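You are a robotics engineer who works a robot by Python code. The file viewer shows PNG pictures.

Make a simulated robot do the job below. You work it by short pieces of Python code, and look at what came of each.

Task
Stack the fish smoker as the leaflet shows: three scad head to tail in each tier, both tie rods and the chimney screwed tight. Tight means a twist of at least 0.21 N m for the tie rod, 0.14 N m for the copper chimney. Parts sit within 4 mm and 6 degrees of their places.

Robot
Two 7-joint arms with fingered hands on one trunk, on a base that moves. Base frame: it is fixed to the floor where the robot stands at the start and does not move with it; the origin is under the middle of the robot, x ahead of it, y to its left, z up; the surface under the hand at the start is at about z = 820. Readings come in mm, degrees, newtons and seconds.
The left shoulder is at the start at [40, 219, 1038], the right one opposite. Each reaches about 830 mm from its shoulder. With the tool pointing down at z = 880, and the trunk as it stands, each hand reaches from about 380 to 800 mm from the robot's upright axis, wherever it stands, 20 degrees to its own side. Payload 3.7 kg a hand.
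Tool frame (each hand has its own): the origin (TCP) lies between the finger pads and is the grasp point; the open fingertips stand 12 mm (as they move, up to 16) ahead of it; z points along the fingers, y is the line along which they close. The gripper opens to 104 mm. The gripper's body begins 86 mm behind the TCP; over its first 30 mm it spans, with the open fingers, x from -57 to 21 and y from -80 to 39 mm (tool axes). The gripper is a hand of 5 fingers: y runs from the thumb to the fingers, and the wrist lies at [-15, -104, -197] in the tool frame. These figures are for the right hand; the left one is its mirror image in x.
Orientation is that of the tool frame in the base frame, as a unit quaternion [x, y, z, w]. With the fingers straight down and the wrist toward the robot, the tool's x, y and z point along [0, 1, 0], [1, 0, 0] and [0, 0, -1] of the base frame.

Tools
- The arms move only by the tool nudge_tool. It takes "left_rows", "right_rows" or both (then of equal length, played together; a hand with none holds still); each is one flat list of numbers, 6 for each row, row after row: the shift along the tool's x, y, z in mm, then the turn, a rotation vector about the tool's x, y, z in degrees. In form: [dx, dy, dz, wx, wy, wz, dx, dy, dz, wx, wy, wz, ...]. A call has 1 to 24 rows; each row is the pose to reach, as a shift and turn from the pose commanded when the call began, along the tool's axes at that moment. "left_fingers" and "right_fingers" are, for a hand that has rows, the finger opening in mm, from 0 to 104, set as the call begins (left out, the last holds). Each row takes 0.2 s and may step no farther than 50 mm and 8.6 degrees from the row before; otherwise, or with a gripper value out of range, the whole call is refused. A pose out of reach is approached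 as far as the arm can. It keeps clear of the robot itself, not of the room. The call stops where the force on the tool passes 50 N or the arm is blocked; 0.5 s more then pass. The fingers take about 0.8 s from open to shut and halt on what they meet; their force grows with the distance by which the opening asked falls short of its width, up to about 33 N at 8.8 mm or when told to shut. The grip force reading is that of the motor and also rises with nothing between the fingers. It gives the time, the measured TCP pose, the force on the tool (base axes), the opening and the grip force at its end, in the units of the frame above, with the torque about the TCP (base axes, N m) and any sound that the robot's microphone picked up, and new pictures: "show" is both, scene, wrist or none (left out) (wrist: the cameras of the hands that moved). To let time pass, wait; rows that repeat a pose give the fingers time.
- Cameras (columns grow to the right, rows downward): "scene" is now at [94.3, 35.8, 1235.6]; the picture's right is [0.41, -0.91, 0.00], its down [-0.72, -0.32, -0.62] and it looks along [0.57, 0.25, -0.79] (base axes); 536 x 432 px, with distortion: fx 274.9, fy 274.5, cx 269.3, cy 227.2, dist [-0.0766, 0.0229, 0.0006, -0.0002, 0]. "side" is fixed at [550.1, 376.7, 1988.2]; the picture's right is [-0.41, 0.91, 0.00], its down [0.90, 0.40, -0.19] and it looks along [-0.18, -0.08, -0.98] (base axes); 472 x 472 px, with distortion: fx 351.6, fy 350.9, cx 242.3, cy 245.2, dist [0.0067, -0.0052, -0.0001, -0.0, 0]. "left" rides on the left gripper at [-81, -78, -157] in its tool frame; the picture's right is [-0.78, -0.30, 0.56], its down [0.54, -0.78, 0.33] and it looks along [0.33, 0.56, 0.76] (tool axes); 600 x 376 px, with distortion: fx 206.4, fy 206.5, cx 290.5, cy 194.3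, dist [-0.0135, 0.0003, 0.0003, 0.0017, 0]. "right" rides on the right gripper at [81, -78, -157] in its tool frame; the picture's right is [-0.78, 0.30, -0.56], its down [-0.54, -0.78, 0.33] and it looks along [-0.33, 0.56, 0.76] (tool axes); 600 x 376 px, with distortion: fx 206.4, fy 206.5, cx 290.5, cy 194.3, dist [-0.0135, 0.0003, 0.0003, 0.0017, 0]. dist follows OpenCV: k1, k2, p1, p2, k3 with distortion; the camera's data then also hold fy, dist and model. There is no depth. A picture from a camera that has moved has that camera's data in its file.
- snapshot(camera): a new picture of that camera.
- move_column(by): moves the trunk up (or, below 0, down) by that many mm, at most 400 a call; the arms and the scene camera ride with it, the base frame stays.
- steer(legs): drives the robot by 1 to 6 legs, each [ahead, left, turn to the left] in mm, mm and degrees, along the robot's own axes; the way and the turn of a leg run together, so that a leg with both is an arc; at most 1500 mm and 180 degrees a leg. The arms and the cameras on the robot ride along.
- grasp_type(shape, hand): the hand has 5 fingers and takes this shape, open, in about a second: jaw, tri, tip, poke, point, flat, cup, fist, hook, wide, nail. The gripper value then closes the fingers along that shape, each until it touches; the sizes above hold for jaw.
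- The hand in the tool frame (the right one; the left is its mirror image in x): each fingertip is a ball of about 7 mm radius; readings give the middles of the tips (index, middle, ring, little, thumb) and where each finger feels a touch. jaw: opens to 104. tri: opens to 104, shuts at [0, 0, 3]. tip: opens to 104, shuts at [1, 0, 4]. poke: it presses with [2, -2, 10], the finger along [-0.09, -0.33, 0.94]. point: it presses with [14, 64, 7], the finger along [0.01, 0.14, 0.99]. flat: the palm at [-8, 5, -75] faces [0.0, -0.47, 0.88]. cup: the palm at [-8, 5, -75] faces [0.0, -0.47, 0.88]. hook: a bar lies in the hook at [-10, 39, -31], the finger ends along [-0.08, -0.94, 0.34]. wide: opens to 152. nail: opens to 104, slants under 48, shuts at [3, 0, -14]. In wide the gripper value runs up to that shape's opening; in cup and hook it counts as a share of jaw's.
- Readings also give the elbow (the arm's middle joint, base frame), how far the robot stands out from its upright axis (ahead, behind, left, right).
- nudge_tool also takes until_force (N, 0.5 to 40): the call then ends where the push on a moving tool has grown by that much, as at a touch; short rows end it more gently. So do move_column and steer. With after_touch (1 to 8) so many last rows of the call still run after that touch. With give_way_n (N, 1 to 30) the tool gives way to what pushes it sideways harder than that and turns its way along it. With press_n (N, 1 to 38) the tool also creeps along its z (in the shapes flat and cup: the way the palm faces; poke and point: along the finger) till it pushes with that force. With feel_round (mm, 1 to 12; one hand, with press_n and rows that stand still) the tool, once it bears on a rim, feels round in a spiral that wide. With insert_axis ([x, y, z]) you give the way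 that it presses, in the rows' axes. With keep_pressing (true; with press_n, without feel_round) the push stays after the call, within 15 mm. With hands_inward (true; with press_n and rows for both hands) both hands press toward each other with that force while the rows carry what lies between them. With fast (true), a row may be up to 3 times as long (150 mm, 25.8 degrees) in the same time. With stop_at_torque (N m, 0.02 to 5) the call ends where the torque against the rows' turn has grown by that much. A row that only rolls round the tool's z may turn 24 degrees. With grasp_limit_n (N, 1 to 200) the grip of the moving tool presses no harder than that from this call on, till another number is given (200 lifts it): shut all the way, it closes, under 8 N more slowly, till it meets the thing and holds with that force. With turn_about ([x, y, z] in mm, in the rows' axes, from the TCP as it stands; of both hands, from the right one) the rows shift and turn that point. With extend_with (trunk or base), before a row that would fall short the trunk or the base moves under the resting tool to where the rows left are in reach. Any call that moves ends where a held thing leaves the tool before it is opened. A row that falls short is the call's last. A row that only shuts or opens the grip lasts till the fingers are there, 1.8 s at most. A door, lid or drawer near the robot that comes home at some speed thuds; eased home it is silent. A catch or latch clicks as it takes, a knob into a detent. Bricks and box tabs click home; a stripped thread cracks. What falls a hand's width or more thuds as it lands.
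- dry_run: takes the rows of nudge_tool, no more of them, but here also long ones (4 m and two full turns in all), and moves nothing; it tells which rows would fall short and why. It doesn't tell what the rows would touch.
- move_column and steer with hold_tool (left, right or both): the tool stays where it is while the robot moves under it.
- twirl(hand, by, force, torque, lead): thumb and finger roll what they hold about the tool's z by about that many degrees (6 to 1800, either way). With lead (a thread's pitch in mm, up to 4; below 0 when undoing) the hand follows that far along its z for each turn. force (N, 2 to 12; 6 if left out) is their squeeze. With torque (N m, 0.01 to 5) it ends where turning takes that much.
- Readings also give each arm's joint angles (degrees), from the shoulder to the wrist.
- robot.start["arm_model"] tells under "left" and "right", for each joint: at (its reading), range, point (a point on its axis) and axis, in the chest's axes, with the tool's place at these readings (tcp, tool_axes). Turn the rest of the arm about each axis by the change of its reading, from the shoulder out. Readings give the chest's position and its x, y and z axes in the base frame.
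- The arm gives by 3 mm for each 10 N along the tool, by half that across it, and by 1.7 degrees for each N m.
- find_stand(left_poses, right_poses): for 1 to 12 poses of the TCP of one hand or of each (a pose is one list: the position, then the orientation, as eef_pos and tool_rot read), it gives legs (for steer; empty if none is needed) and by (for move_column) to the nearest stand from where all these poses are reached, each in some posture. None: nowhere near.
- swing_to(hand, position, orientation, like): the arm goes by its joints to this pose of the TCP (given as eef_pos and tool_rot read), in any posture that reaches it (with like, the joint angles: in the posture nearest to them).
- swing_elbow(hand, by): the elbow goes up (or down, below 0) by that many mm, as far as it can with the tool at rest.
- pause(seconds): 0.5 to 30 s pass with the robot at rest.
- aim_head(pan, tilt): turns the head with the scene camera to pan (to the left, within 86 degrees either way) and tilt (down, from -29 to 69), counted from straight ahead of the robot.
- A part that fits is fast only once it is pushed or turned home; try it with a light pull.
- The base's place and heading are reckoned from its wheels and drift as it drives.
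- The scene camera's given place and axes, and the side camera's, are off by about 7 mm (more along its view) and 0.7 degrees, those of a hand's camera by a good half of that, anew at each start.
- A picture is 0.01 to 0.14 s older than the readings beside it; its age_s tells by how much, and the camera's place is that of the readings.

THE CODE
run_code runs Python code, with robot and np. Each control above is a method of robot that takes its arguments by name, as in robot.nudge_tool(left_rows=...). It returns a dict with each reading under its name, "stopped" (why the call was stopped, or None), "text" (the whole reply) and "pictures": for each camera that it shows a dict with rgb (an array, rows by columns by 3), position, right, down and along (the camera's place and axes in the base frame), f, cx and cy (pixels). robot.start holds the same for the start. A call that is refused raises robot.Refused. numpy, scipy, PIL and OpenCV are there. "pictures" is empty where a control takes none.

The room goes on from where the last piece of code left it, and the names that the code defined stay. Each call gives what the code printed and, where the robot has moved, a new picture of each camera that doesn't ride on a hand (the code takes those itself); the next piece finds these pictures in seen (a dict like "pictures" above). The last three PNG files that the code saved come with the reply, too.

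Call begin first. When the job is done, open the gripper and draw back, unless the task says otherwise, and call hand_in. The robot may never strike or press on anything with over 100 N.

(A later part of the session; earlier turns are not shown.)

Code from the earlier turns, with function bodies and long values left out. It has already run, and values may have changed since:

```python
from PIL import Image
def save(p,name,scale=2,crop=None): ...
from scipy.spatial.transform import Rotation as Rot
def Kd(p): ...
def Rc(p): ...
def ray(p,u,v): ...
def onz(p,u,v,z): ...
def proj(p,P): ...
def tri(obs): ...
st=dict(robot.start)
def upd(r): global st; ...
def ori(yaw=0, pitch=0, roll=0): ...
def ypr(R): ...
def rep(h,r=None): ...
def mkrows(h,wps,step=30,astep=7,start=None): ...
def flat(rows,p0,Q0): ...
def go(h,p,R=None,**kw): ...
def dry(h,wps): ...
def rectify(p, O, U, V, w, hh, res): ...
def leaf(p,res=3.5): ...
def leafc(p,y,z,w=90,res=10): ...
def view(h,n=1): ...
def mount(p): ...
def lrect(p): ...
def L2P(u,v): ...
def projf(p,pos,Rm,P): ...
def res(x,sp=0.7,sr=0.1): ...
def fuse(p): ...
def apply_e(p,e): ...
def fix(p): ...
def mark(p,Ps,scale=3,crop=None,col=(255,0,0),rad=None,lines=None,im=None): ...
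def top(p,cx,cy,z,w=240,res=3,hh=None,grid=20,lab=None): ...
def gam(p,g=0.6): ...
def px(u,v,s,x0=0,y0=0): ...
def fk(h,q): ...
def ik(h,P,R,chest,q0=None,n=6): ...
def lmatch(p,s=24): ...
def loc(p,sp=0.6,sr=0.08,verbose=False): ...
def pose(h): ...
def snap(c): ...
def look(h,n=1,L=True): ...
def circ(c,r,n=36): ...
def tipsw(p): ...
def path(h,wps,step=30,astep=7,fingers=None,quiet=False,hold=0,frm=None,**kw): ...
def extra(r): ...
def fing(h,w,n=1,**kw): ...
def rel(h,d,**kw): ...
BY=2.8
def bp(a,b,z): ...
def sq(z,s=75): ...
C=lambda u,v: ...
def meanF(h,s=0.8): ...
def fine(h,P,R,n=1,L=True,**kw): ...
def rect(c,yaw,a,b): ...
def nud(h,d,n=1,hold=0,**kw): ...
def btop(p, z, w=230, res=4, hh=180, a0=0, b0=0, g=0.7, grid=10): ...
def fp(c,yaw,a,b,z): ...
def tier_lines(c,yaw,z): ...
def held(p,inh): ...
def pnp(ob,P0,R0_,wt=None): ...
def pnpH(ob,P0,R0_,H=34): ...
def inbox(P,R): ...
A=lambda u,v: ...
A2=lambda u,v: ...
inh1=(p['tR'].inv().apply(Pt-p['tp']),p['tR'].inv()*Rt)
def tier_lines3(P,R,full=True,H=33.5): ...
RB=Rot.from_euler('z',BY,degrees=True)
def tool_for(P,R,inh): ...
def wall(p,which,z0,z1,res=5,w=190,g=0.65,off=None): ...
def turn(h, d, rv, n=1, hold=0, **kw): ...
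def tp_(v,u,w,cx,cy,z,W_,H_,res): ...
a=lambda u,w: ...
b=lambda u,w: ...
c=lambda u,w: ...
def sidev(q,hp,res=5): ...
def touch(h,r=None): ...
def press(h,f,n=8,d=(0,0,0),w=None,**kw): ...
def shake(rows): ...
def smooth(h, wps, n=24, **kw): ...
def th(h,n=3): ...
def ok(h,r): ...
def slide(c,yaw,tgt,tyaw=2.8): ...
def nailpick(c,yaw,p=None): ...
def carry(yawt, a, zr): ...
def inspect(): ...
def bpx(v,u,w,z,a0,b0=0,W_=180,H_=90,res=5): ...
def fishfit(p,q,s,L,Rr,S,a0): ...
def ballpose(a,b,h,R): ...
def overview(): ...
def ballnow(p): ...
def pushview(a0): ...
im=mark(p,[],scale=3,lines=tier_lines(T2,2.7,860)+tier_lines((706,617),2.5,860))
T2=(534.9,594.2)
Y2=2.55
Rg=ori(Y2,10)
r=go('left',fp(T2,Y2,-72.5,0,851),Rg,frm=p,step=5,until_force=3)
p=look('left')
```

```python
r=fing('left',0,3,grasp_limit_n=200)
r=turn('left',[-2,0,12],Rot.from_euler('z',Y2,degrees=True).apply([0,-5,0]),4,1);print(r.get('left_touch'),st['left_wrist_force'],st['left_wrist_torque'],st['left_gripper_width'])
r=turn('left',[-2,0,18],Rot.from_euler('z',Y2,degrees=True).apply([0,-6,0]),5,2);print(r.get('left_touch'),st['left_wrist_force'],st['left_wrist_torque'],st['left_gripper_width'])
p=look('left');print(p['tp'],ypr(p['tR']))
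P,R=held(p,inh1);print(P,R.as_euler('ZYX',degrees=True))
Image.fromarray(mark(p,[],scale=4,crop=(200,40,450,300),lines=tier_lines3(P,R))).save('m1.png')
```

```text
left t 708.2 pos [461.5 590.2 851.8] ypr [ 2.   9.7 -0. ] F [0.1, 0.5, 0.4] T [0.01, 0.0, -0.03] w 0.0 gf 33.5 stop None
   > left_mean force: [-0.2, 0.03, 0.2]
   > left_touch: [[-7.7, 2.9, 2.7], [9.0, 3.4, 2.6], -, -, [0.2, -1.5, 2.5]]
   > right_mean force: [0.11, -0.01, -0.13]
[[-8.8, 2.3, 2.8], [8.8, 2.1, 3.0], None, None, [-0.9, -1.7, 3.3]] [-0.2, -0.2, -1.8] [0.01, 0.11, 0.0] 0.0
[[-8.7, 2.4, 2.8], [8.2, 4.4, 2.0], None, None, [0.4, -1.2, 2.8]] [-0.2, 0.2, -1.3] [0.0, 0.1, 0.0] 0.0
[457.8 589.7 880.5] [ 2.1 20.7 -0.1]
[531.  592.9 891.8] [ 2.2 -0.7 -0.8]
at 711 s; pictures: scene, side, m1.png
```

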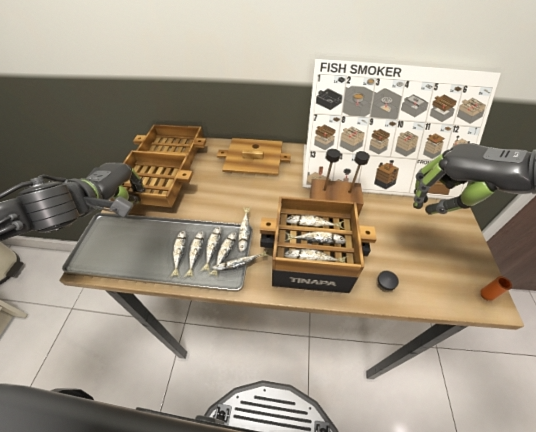

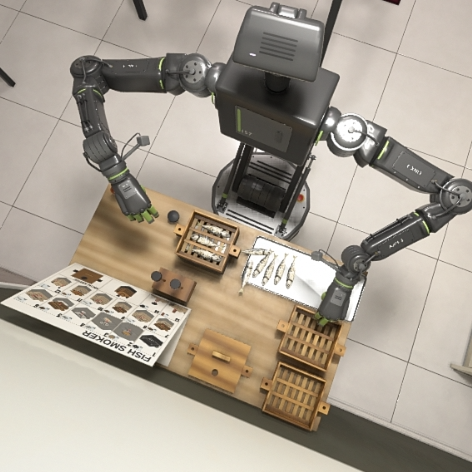

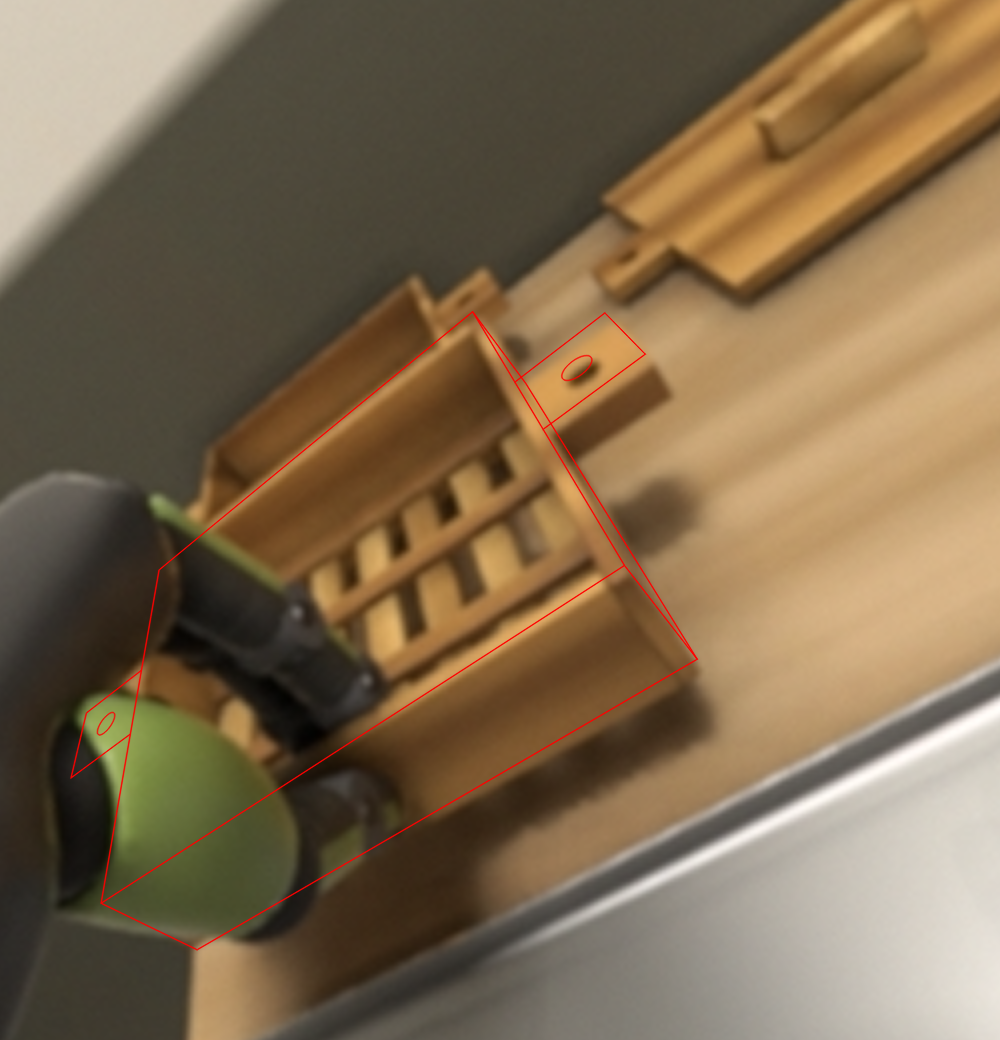

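```python
go('right',[420,-10,981],ori(65,45),quiet=False)
Rc_=ori(BY,21)
r=smooth('left',[([440,560,1000],Rc_)],n=14);print(r.get('left_touch'))
r=smooth('left',[([385,305,1000],Rc_),([355,255,1000],Rc_)],n=24);print(r.get('left_touch'))
if ok('left',r):
    r=smooth('left',[(bp(-72.5,0,992),Rc_)],n=14);print(r.get('left_touch'))
p=look('left');q=look('right')
P,R=held(p,inh1);print(inbox(P,R))
Image.fromarray(np.vstack([wall(q,'right',890,1020,res=4,w=190),wall(p,'front',890,1020,res=4,w=190)])).save('m2.png')
Image.fromarray(mark(q,[],scale=2,lines=tier_lines3(P,R))).save('m1.png')
```

```text
right t 712.9 pos [417.6 -10.6 982.2] ypr [65.  44.9  0.2] F [-0.5, 0.5, -0.1] T [0.01, 0.0, -0.03] w 3.5 gf 0.0 stop None
   > left_touch: [[-9.4, 2.4, 2.7], [9.2, 4.2, 1.7], -, -, [0.0, -2.0, 3.4]]
left t 715.9 pos [ 439.3  560.8 1000.4] ypr [ 2.5 20.9 -0.1] F [0.9, 0.3, -1.4] T [0.01, 0.1, 0.03] w 0.0 gf 32.6 stop None
   > left_touch: [[-9.8, 2.5, 3.0], [9.4, 3.3, 2.2], -, -, [-0.4, -1.6, 4.4]]
[[-9.8, 2.5, 3.0], [9.4, 3.3, 2.2], None, None, [-0.4, -1.6, 4.4]]
left t 721.7 pos [356.7 252.9 999.9] ypr [ 3.1 21.   0.1] F [-0.1, -0.2, -1.0] T [0.0, 0.08, -0.01] w 0.0 gf 32.5 stop None
   > left_touch: [[-9.4, 2.8, 1.8], [8.0, 2.7, 1.0], -, -, [0.2, -3.1, 4.5]]
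[[-9.4, 2.8, 1.8], [8.0, 2.7, 1.0], None, None, [0.2, -3.1, 4.5]]
left t 724.8 pos [320.7 181.  991.4] ypr [ 3.1 21.   0.1] F [0.2, -0.4, -1.7] T [0.01, 0.14, 0.02] w 0.0 gf 32.8 stop None
   > left_touch: [[-8.9, 2.7, 2.6], [8.7, 3.4, 1.8], -, -, [-0.5, -2.0, 4.0]]
[[-8.9, 2.7, 2.6], [8.7, 3.4, 1.8], None, None, [-0.5, -2.0, 4.0]]
(array([   2.5,    1.6, 1003. ]), array([ 0.4, -0.9, -0.7]))
at 726 s; pictures: scene, side, m2.png, m1.png
```

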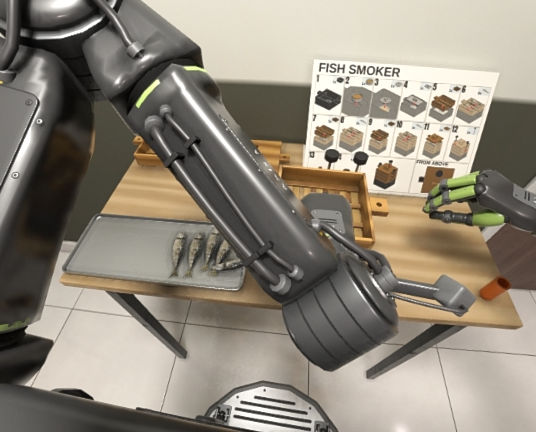

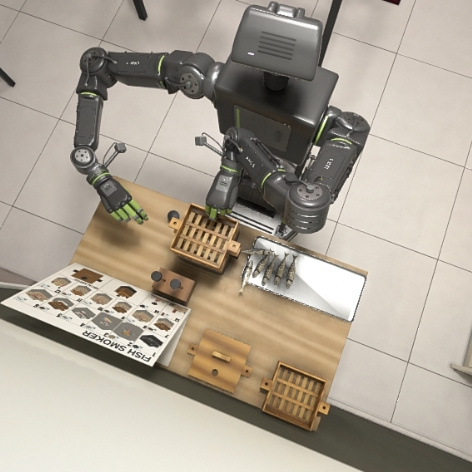

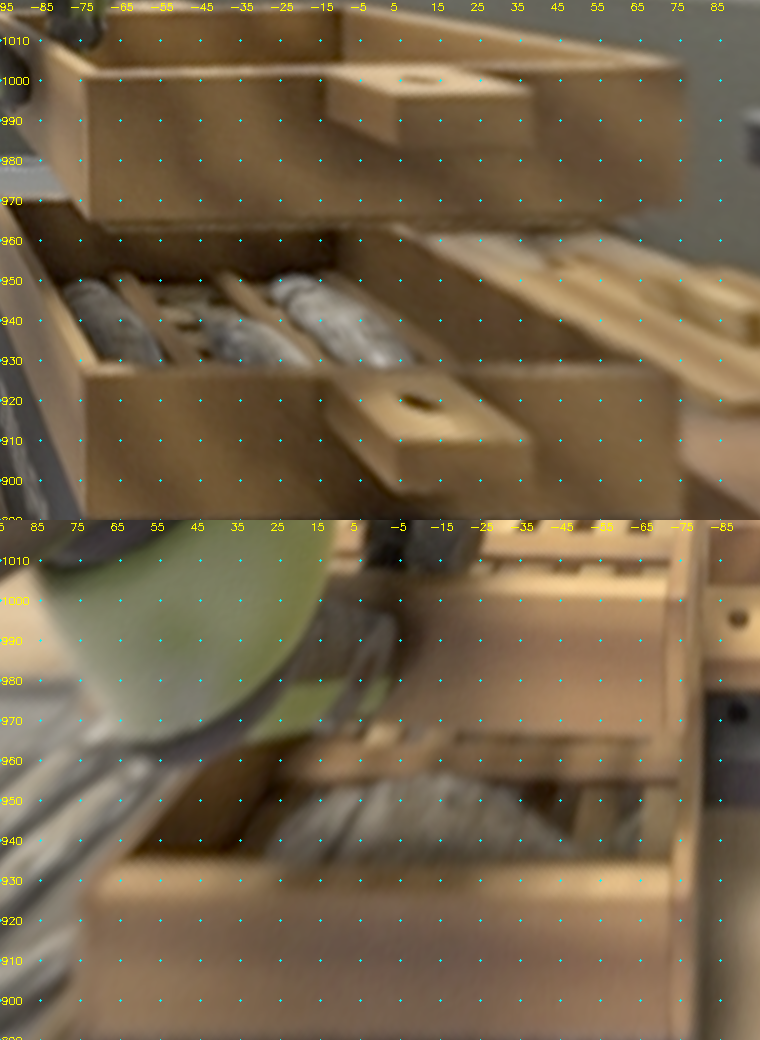

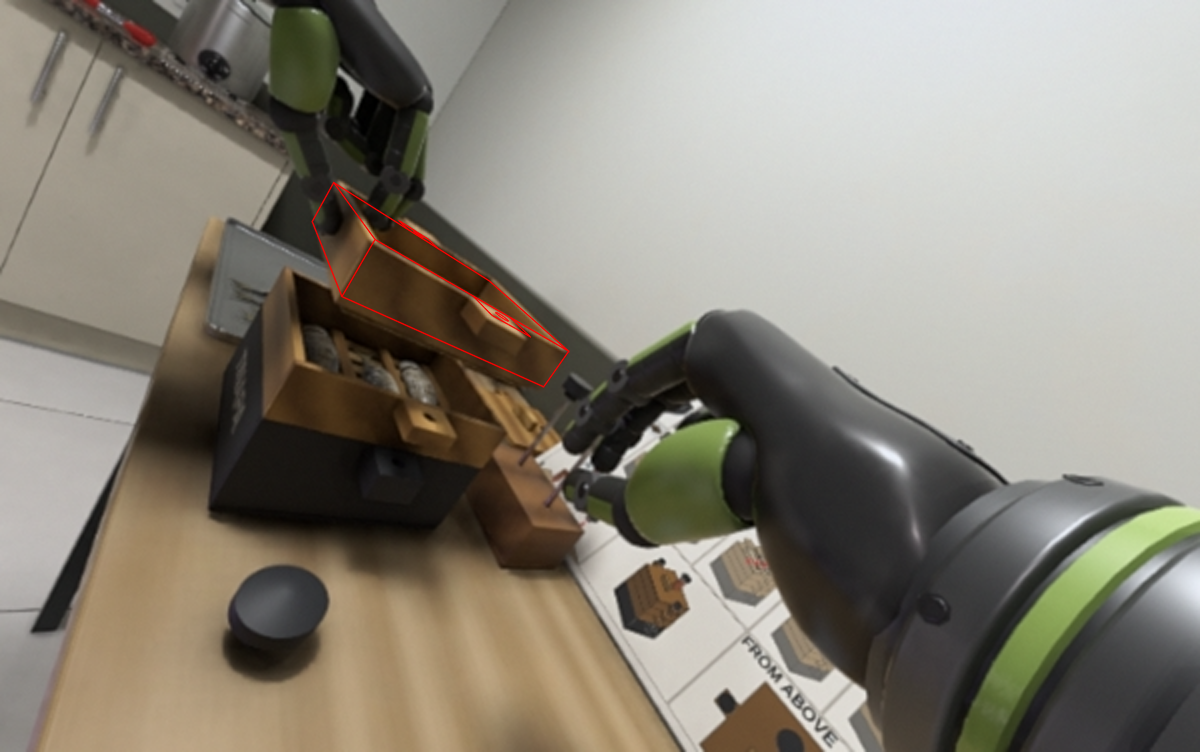

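```python
r=nud('left',RB.apply([-1.0,0,0])+[0,0,-31],8,1,until_force=3)
def tierviews(z0,z1):
    p=look('left');q=look('right');P,R=held(p,inh1);print(inbox(P,R),inbox(p['tp'],p['tR'])[0])
    Image.fromarray(np.vstack([wall(q,'right',z0,z1,res=7,w=190),wall(p,'front',z0,z1,res=7,w=220)[:,-190*7:]])).save('m2.png');return p,q
p,q=tierviews(900,980)
```

```text
(array([  1.1,   1.4, 972.4]), array([ 0.4, -1. , -0.7])) [-72.1   0.5 960.7]
at 729 s; pictures: scene, side, m2.png
```

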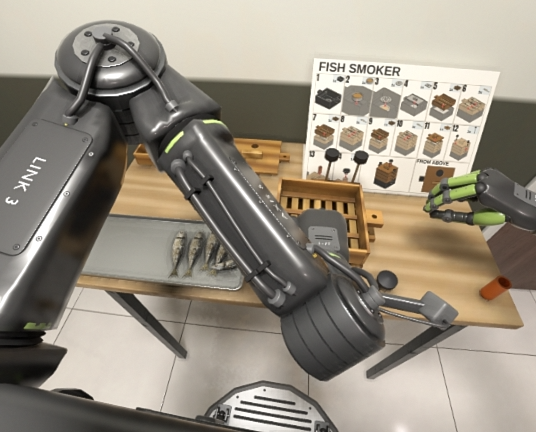

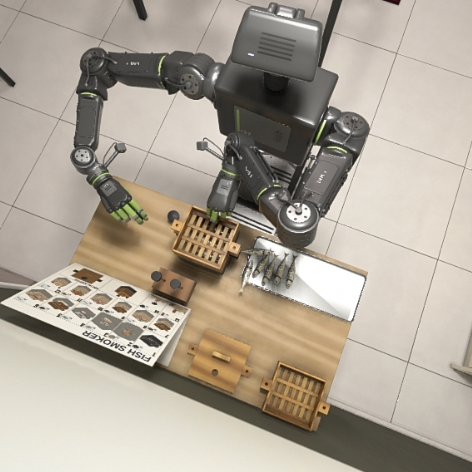

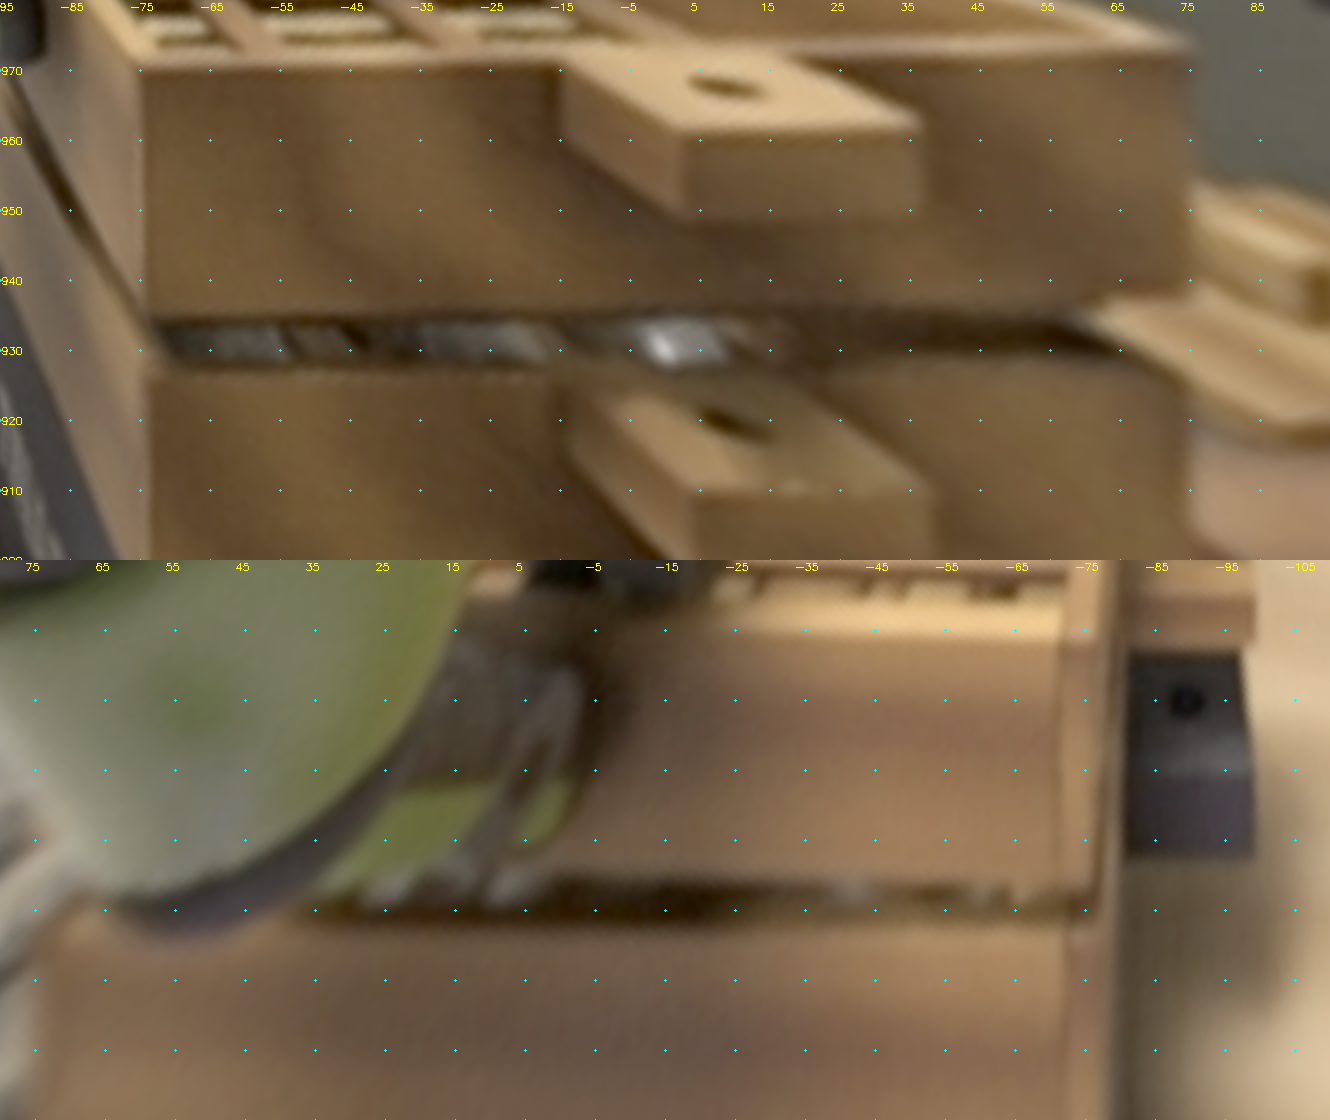

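```python
r=turn('left',RB.apply([0.2,-0.9,0]),RB.apply([0,0.6,-0.2]),1,1)
r=nud('left',[0,0,-13],10,0,until_force=3);rep('left');print(r.get('left_touch'))
p,q=tierviews(900,980)
```

```text
> stopped in row 9 (left hand): the force on the tool changed by as much as was asked; the commanded pose now lies on the row's line, as far along as the tool got
left t 732.0 pos [318.  178.7 952.2] ypr [ 2.6 20.6  0.1] F [0.8, -0.1, -0.1] T [-0.06, 0.08, 0.01] w 0.0 gf 32.7 stop stopped in row 9 (left hand): the force on the tool changed by as much as was asked; the commanded pose now lies on the row's line, as far along as the tool got
[[-9.1, 2.9, 3.0], [7.3, 2.9, 2.3], None, None, [-0.2, -3.2, 4.4]]
(array([  1. ,   0. , 963.3]), array([-0.1, -0.6, -0.7])) [-72.3  -0.4 952.1]
at 733 s; pictures: scene, side, m2.png
```

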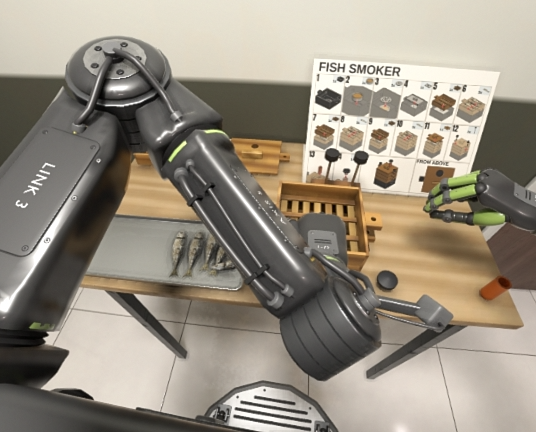

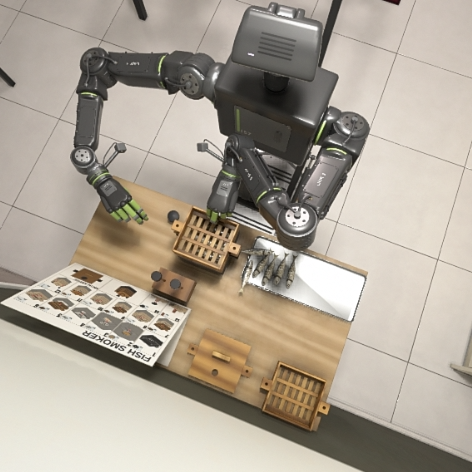

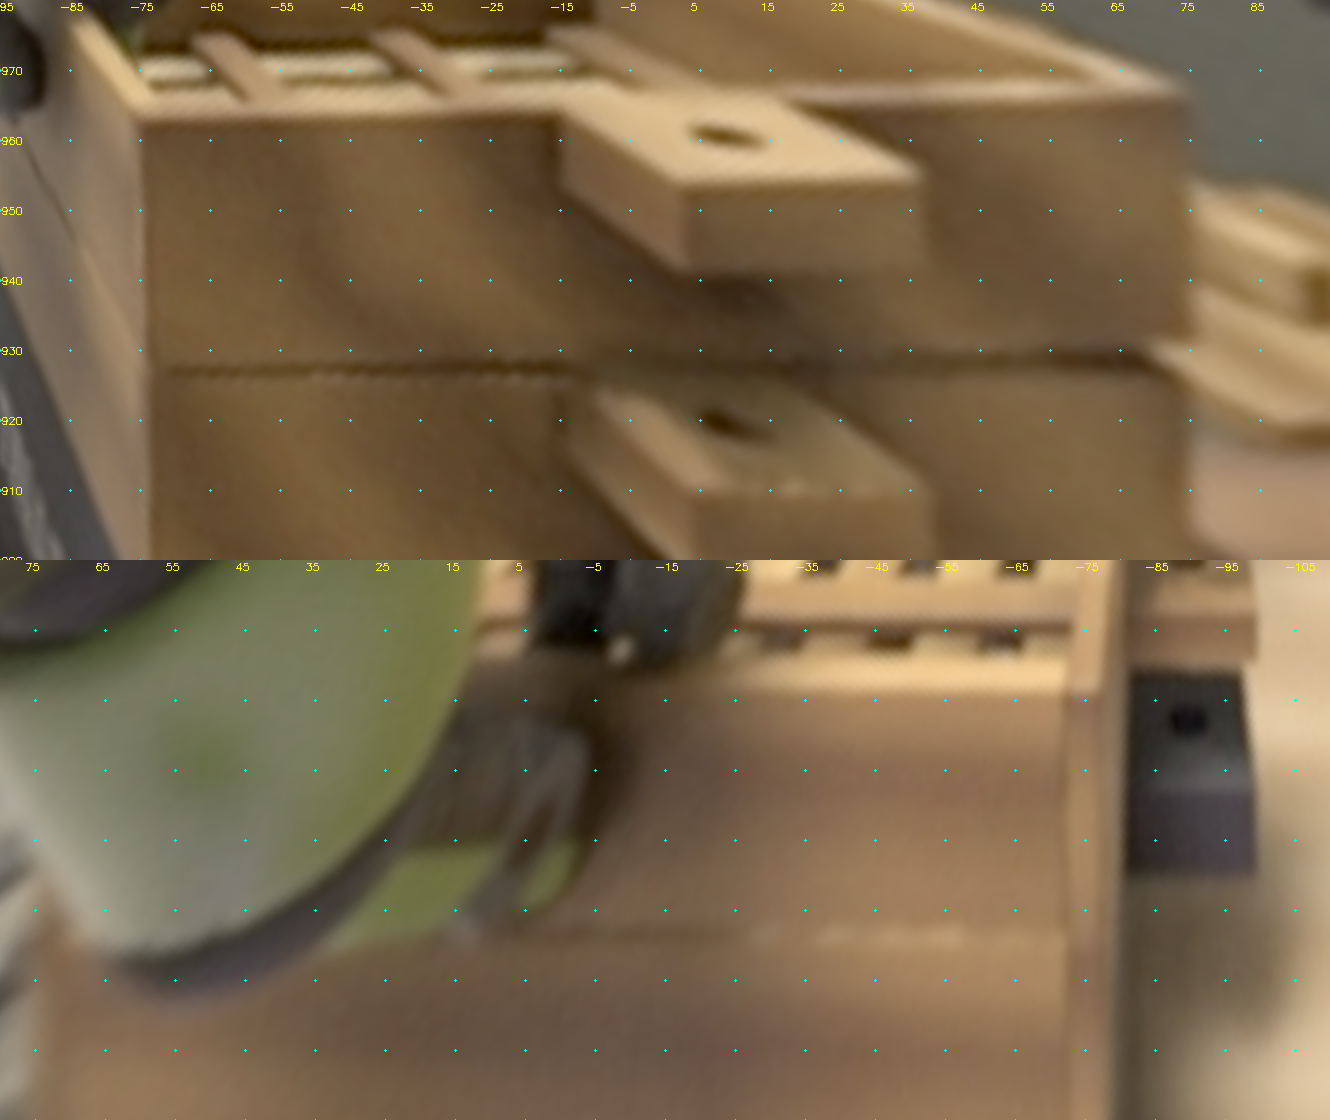

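```python
for i in range(3):
    r=turn('left',[0,0,-0.1],RB.apply([0,2.3,0]),2,1);print(st['left_wrist_force'],st['left_wrist_torque'],pose('left')[0])
p,q=tierviews(900,980)
```

```text
[-0.7, 1.4, 1.0] [-0.08, 0.1, -0.01] [318.3 178.6 952.3]
[-1.2, -0.6, 0.1] [-0.02, 0.1, -0.01] [319.4 180.2 952. ]
[-0.3, 0.2, 0.2] [-0.04, 0.06, 0.02] [319.5 180.5 952. ]
(array([  2.8,   0.3, 954.9]), array([-0.4,  6.2, -1. ])) [-71.4   0.3 952.5]
at 736 s; pictures: scene, side, m2.png
```

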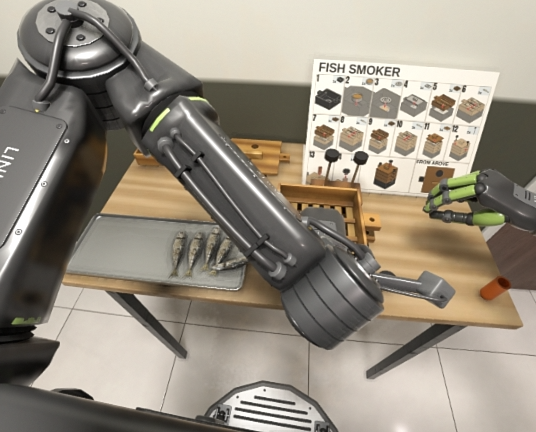

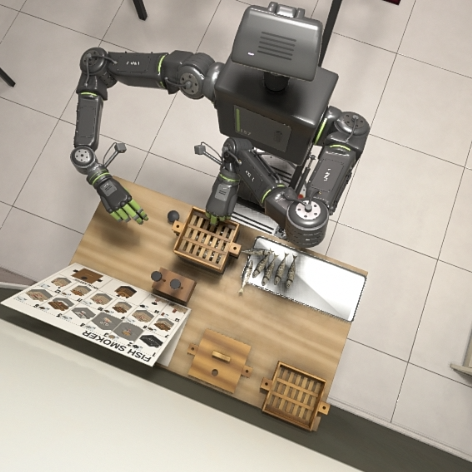

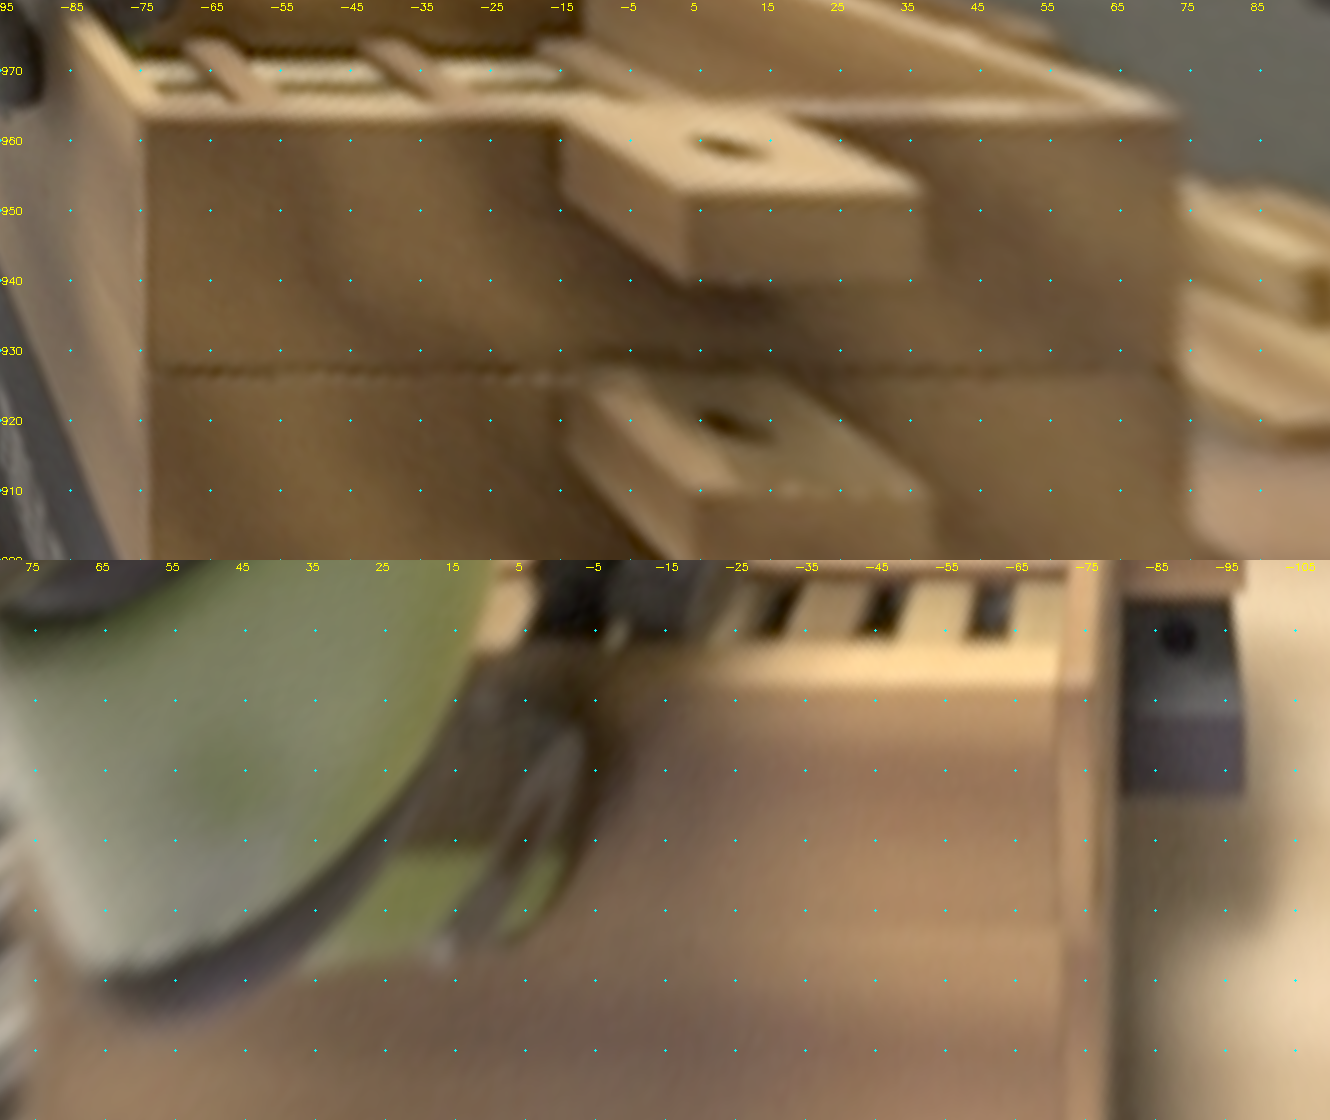

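```python
fing('left',20,3)
r=nud('left',[0,0,45],5,0,until_force=4)
ZR=961.5;FL=ZR-33.5
smooth('left',[(bp(20,58,ZR+52),ori(2.8,0))],n=12)
go('right',[400,20,1046],ori(55,15),quiet=True,hold=1)
p=look('left');q=look('right');s=loc(fix(snap('scene')),3,0.3)
save(np.vstack([btop(p,ZR,w=240,res=5,hh=170),btop(q,ZR,w=240,res=5,hh=170)]),'m2.png',1)
```

```text
left t 738.2 pos [318.8 179.8 951.1] ypr [ 2.4 13.8 -0.1] F [-0.4, -0.3, 0.0] T [0.03, -0.03, -0.01] w 20.1 gf 0.0 stop None
   > left_mean force: [0.21, -0.1, 0.04]
   > right_mean force: [0.03, -0.02, -0.15]
left t 743.1 pos [ 406.2  242.5 1011.5] ypr [ 2.9 -0.1 -0.1] F [-0.1, -0.4, 0.4] T [0.0, -0.01, 0.04] w 20.1 gf 0.0 stop None
at 746 s; pictures: scene, side, m2.png
```

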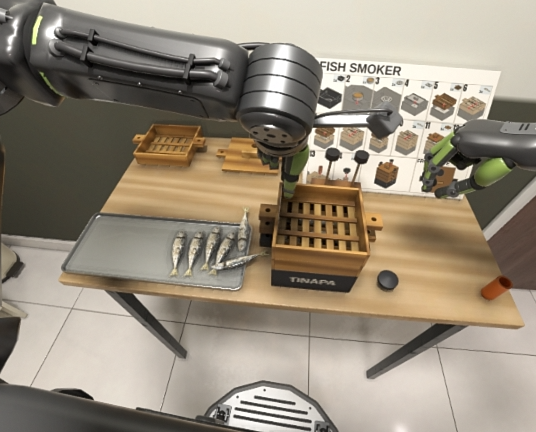

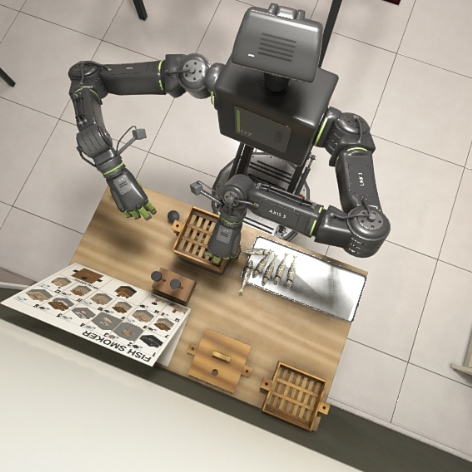

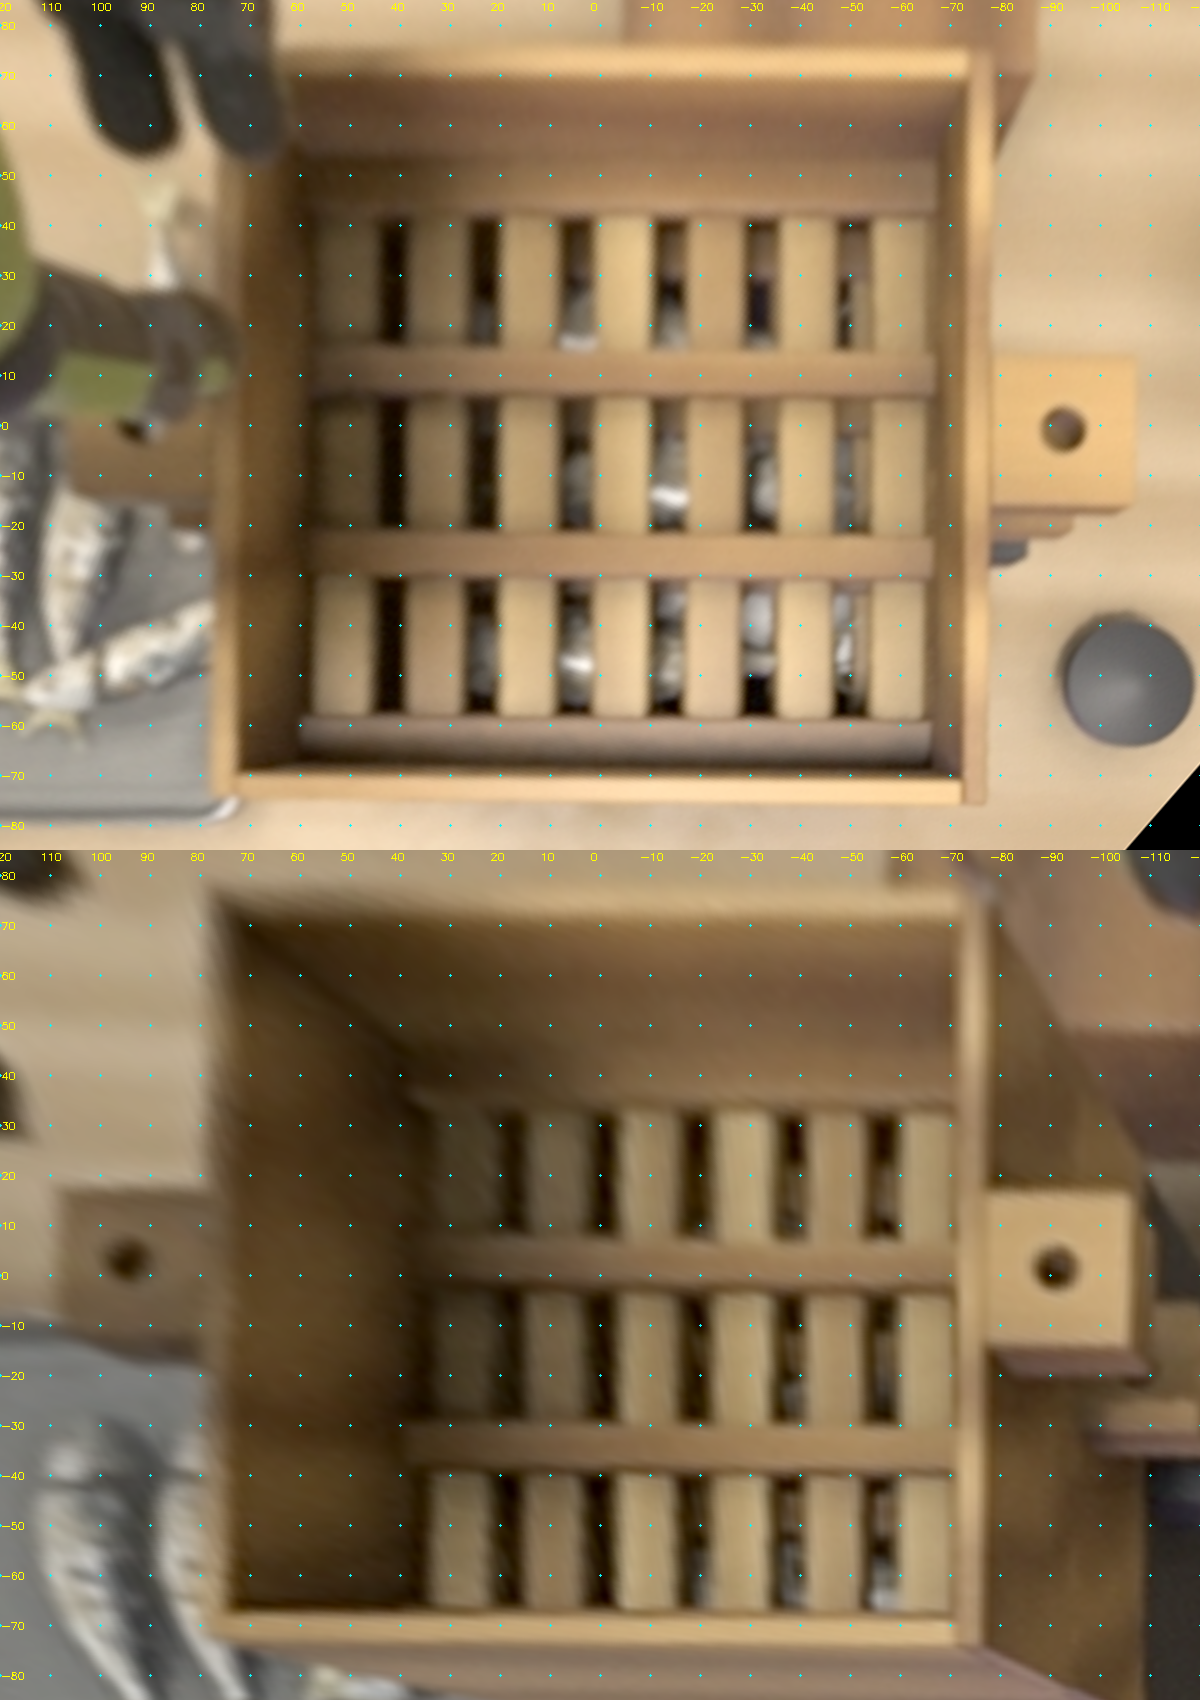

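```python
smooth('left',[([410,400,1000],ori(-35,0)),([400,450,900],ori(-87,0))],n=16)
p=look('left');save(top(p,385,430,828,240,5,hh=200,grid=10),'m2.png',1)
```

```text
left t 750.6 pos [398.8 450.4 900.3] ypr [-86.7  -0.5  -0.3] F [-0.3, -0.3, 0.6] T [0.02, 0.0, 0.03] w 20.1 gf 0.1 stop None
at 751 s; pictures: scene, side, m2.png
```

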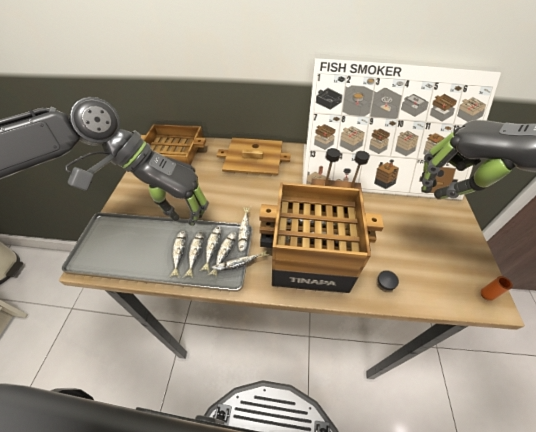

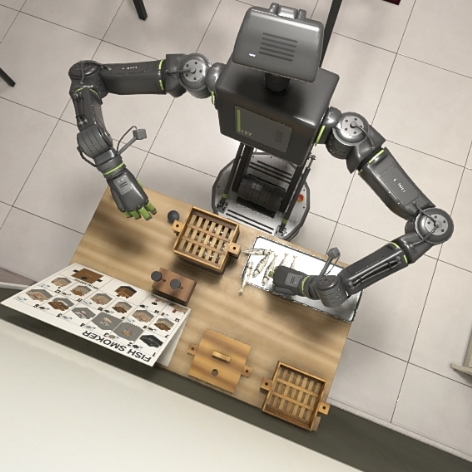

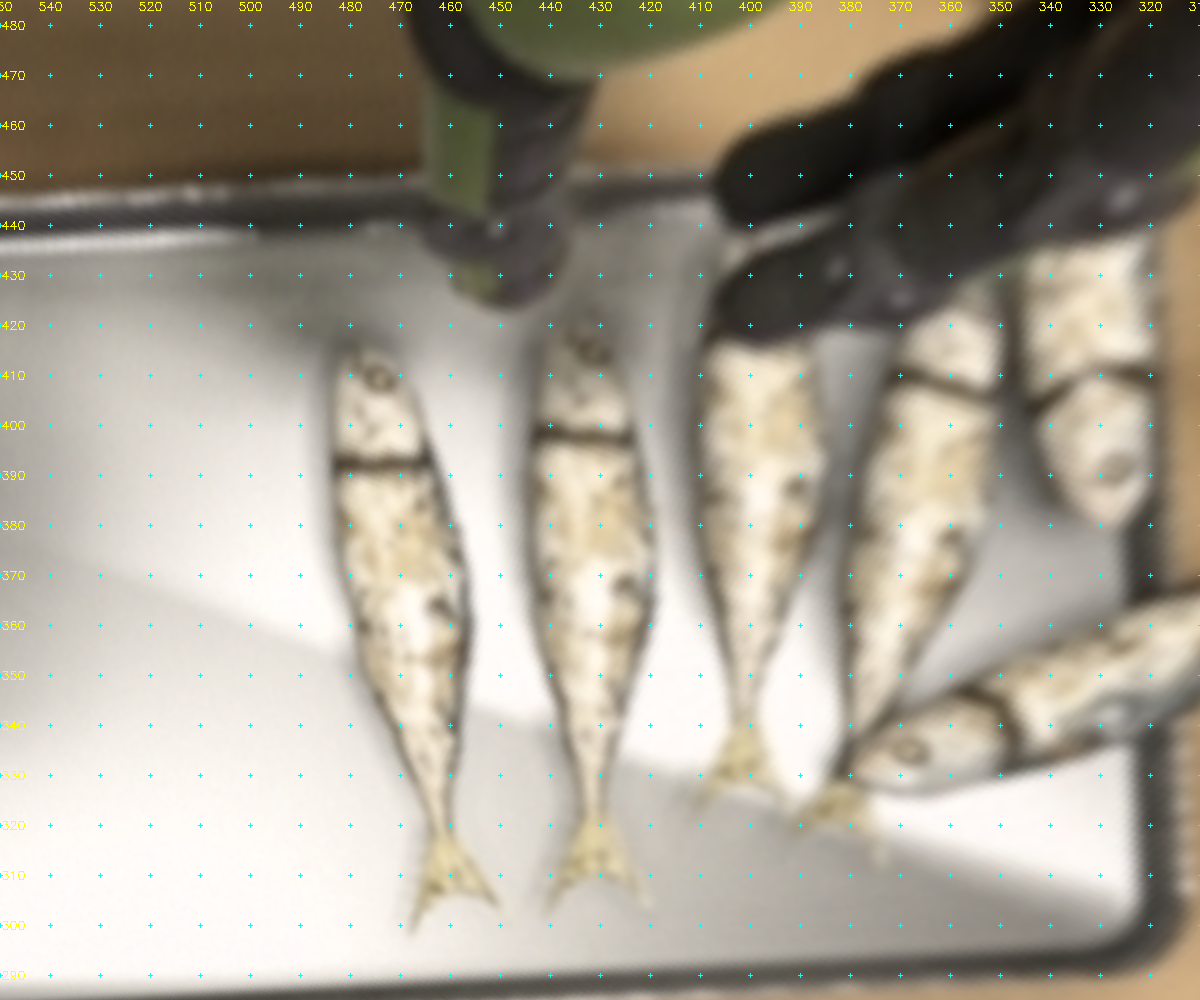

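```python
p=slide((369.7,471),8.9,(370,615))
```

```text
at [369.5 472.3 845.3] [-80.9  -0.2  -0.1]
press [370.8 473.7 838.9] [0.2, -0.4, 0.6] 26.8 0.0 [None, [7.1, 35.6, 2.0], None, None, None] None
17.2 [[-7.7, 10.1, 7.6], [8.0, 8.9, 6.3], None, None, [-0.2, -10.9, 7.7]]
at 769 s; pictures: scene, side, m2.png
```

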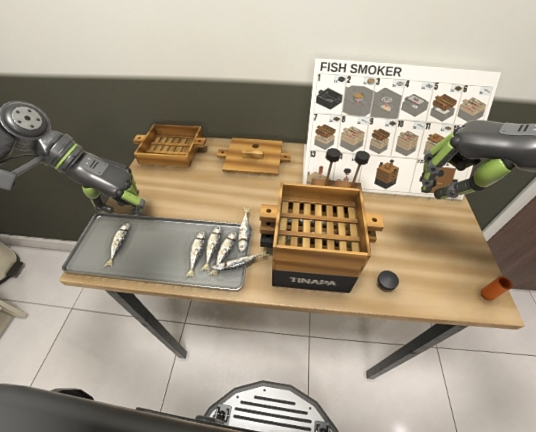

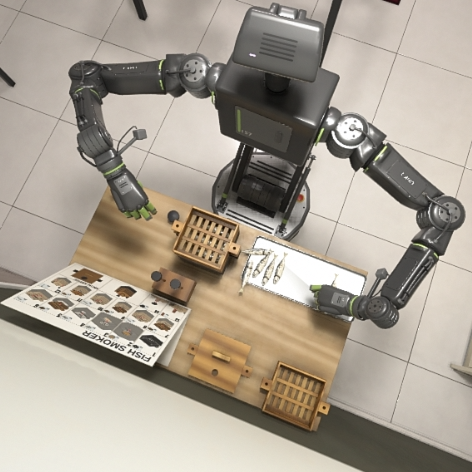

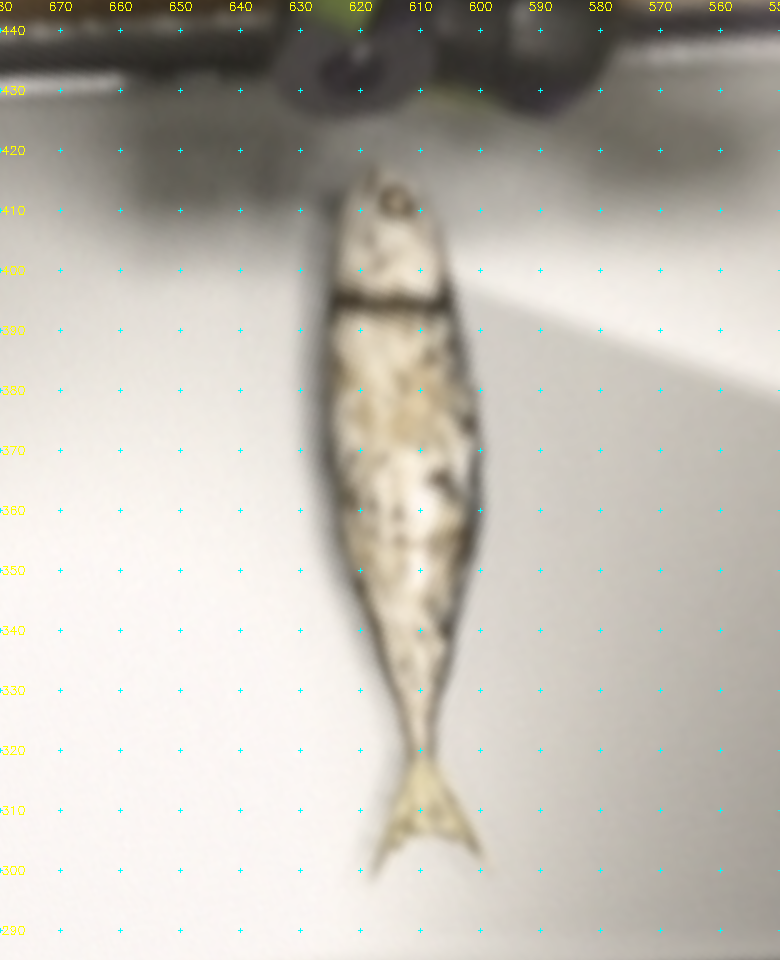

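```python
pg=nailpick((369.9,613.2),3.8,p)
if pg is not None:
    if carry(-177.2,0,ZR):
        p,q=inspect()
```

```text
at [373.5 611.3 828.4] [-86.1   0.    0. ]
press [373.9 610.  817.4] [0.4, 0.4, 4.4] 36.8 0.0 [[-4.6, 21.7, -5.5], None, None, None, None] None
press [373.5 610.6 818. ] [0.3, -0.5, 3.3] 18.5 4.9 [[-4.1, 12.0, -11.2], None, None, None, [-2.1, -12.9, -13.5]] None
782.2 [371.4 611.5 831.6] 19.0 4.8 [[-3.1, 12.2, -12.2], None, None, None, [-2.2, -13.0, -13.8]] None
783.2 [[-2.6, 12.2, -11.8], [-1.8, -13.4, -14.0]] 19.0 5.2 [[-3.8, 16.1, -14.2], [-1.6, -17.8, -15.0]]
left t 788.3 pos [412.5 428.4 856.5] ypr [-176.8   -0.1   -0.4] F [0.3, 0.1, -0.1] T [0.01, 0.0, -0.04] w 19.2 gf 5.2 stop None
   > left_touch: [[-4.8, 12.4, -12.3], -, -, -, [-3.6, -12.4, -15.4]]
left t 792.5 pos [426.3 412.8 975.9] ypr [-177.1   -0.     0. ] F [0.0, -0.7, -0.3] T [0.02, 0.0, 0.0] w 18.6 gf 5.1 stop None
   > left_touch: [[-3.2, 12.4, -11.0], -, -, -, [-1.9, -12.6, -13.6]]
left t 805.5 pos [388.4 168.7 977.7] ypr [-177.7   -0.     0. ] F [0.2, 0.0, -0.9] T [0.0, -0.01, 0.03] w 18.6 gf 5.6 stop None
   > left_touch: [[-3.5, 12.1, -11.3], -, -, -, [-2.3, -12.5, -15.1]]
(array([ -2.3, -15.2, 977.6]), array([179.6,  -0.1,  -0.1])) None
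at 807 s; pictures: scene, side, m2.png
```

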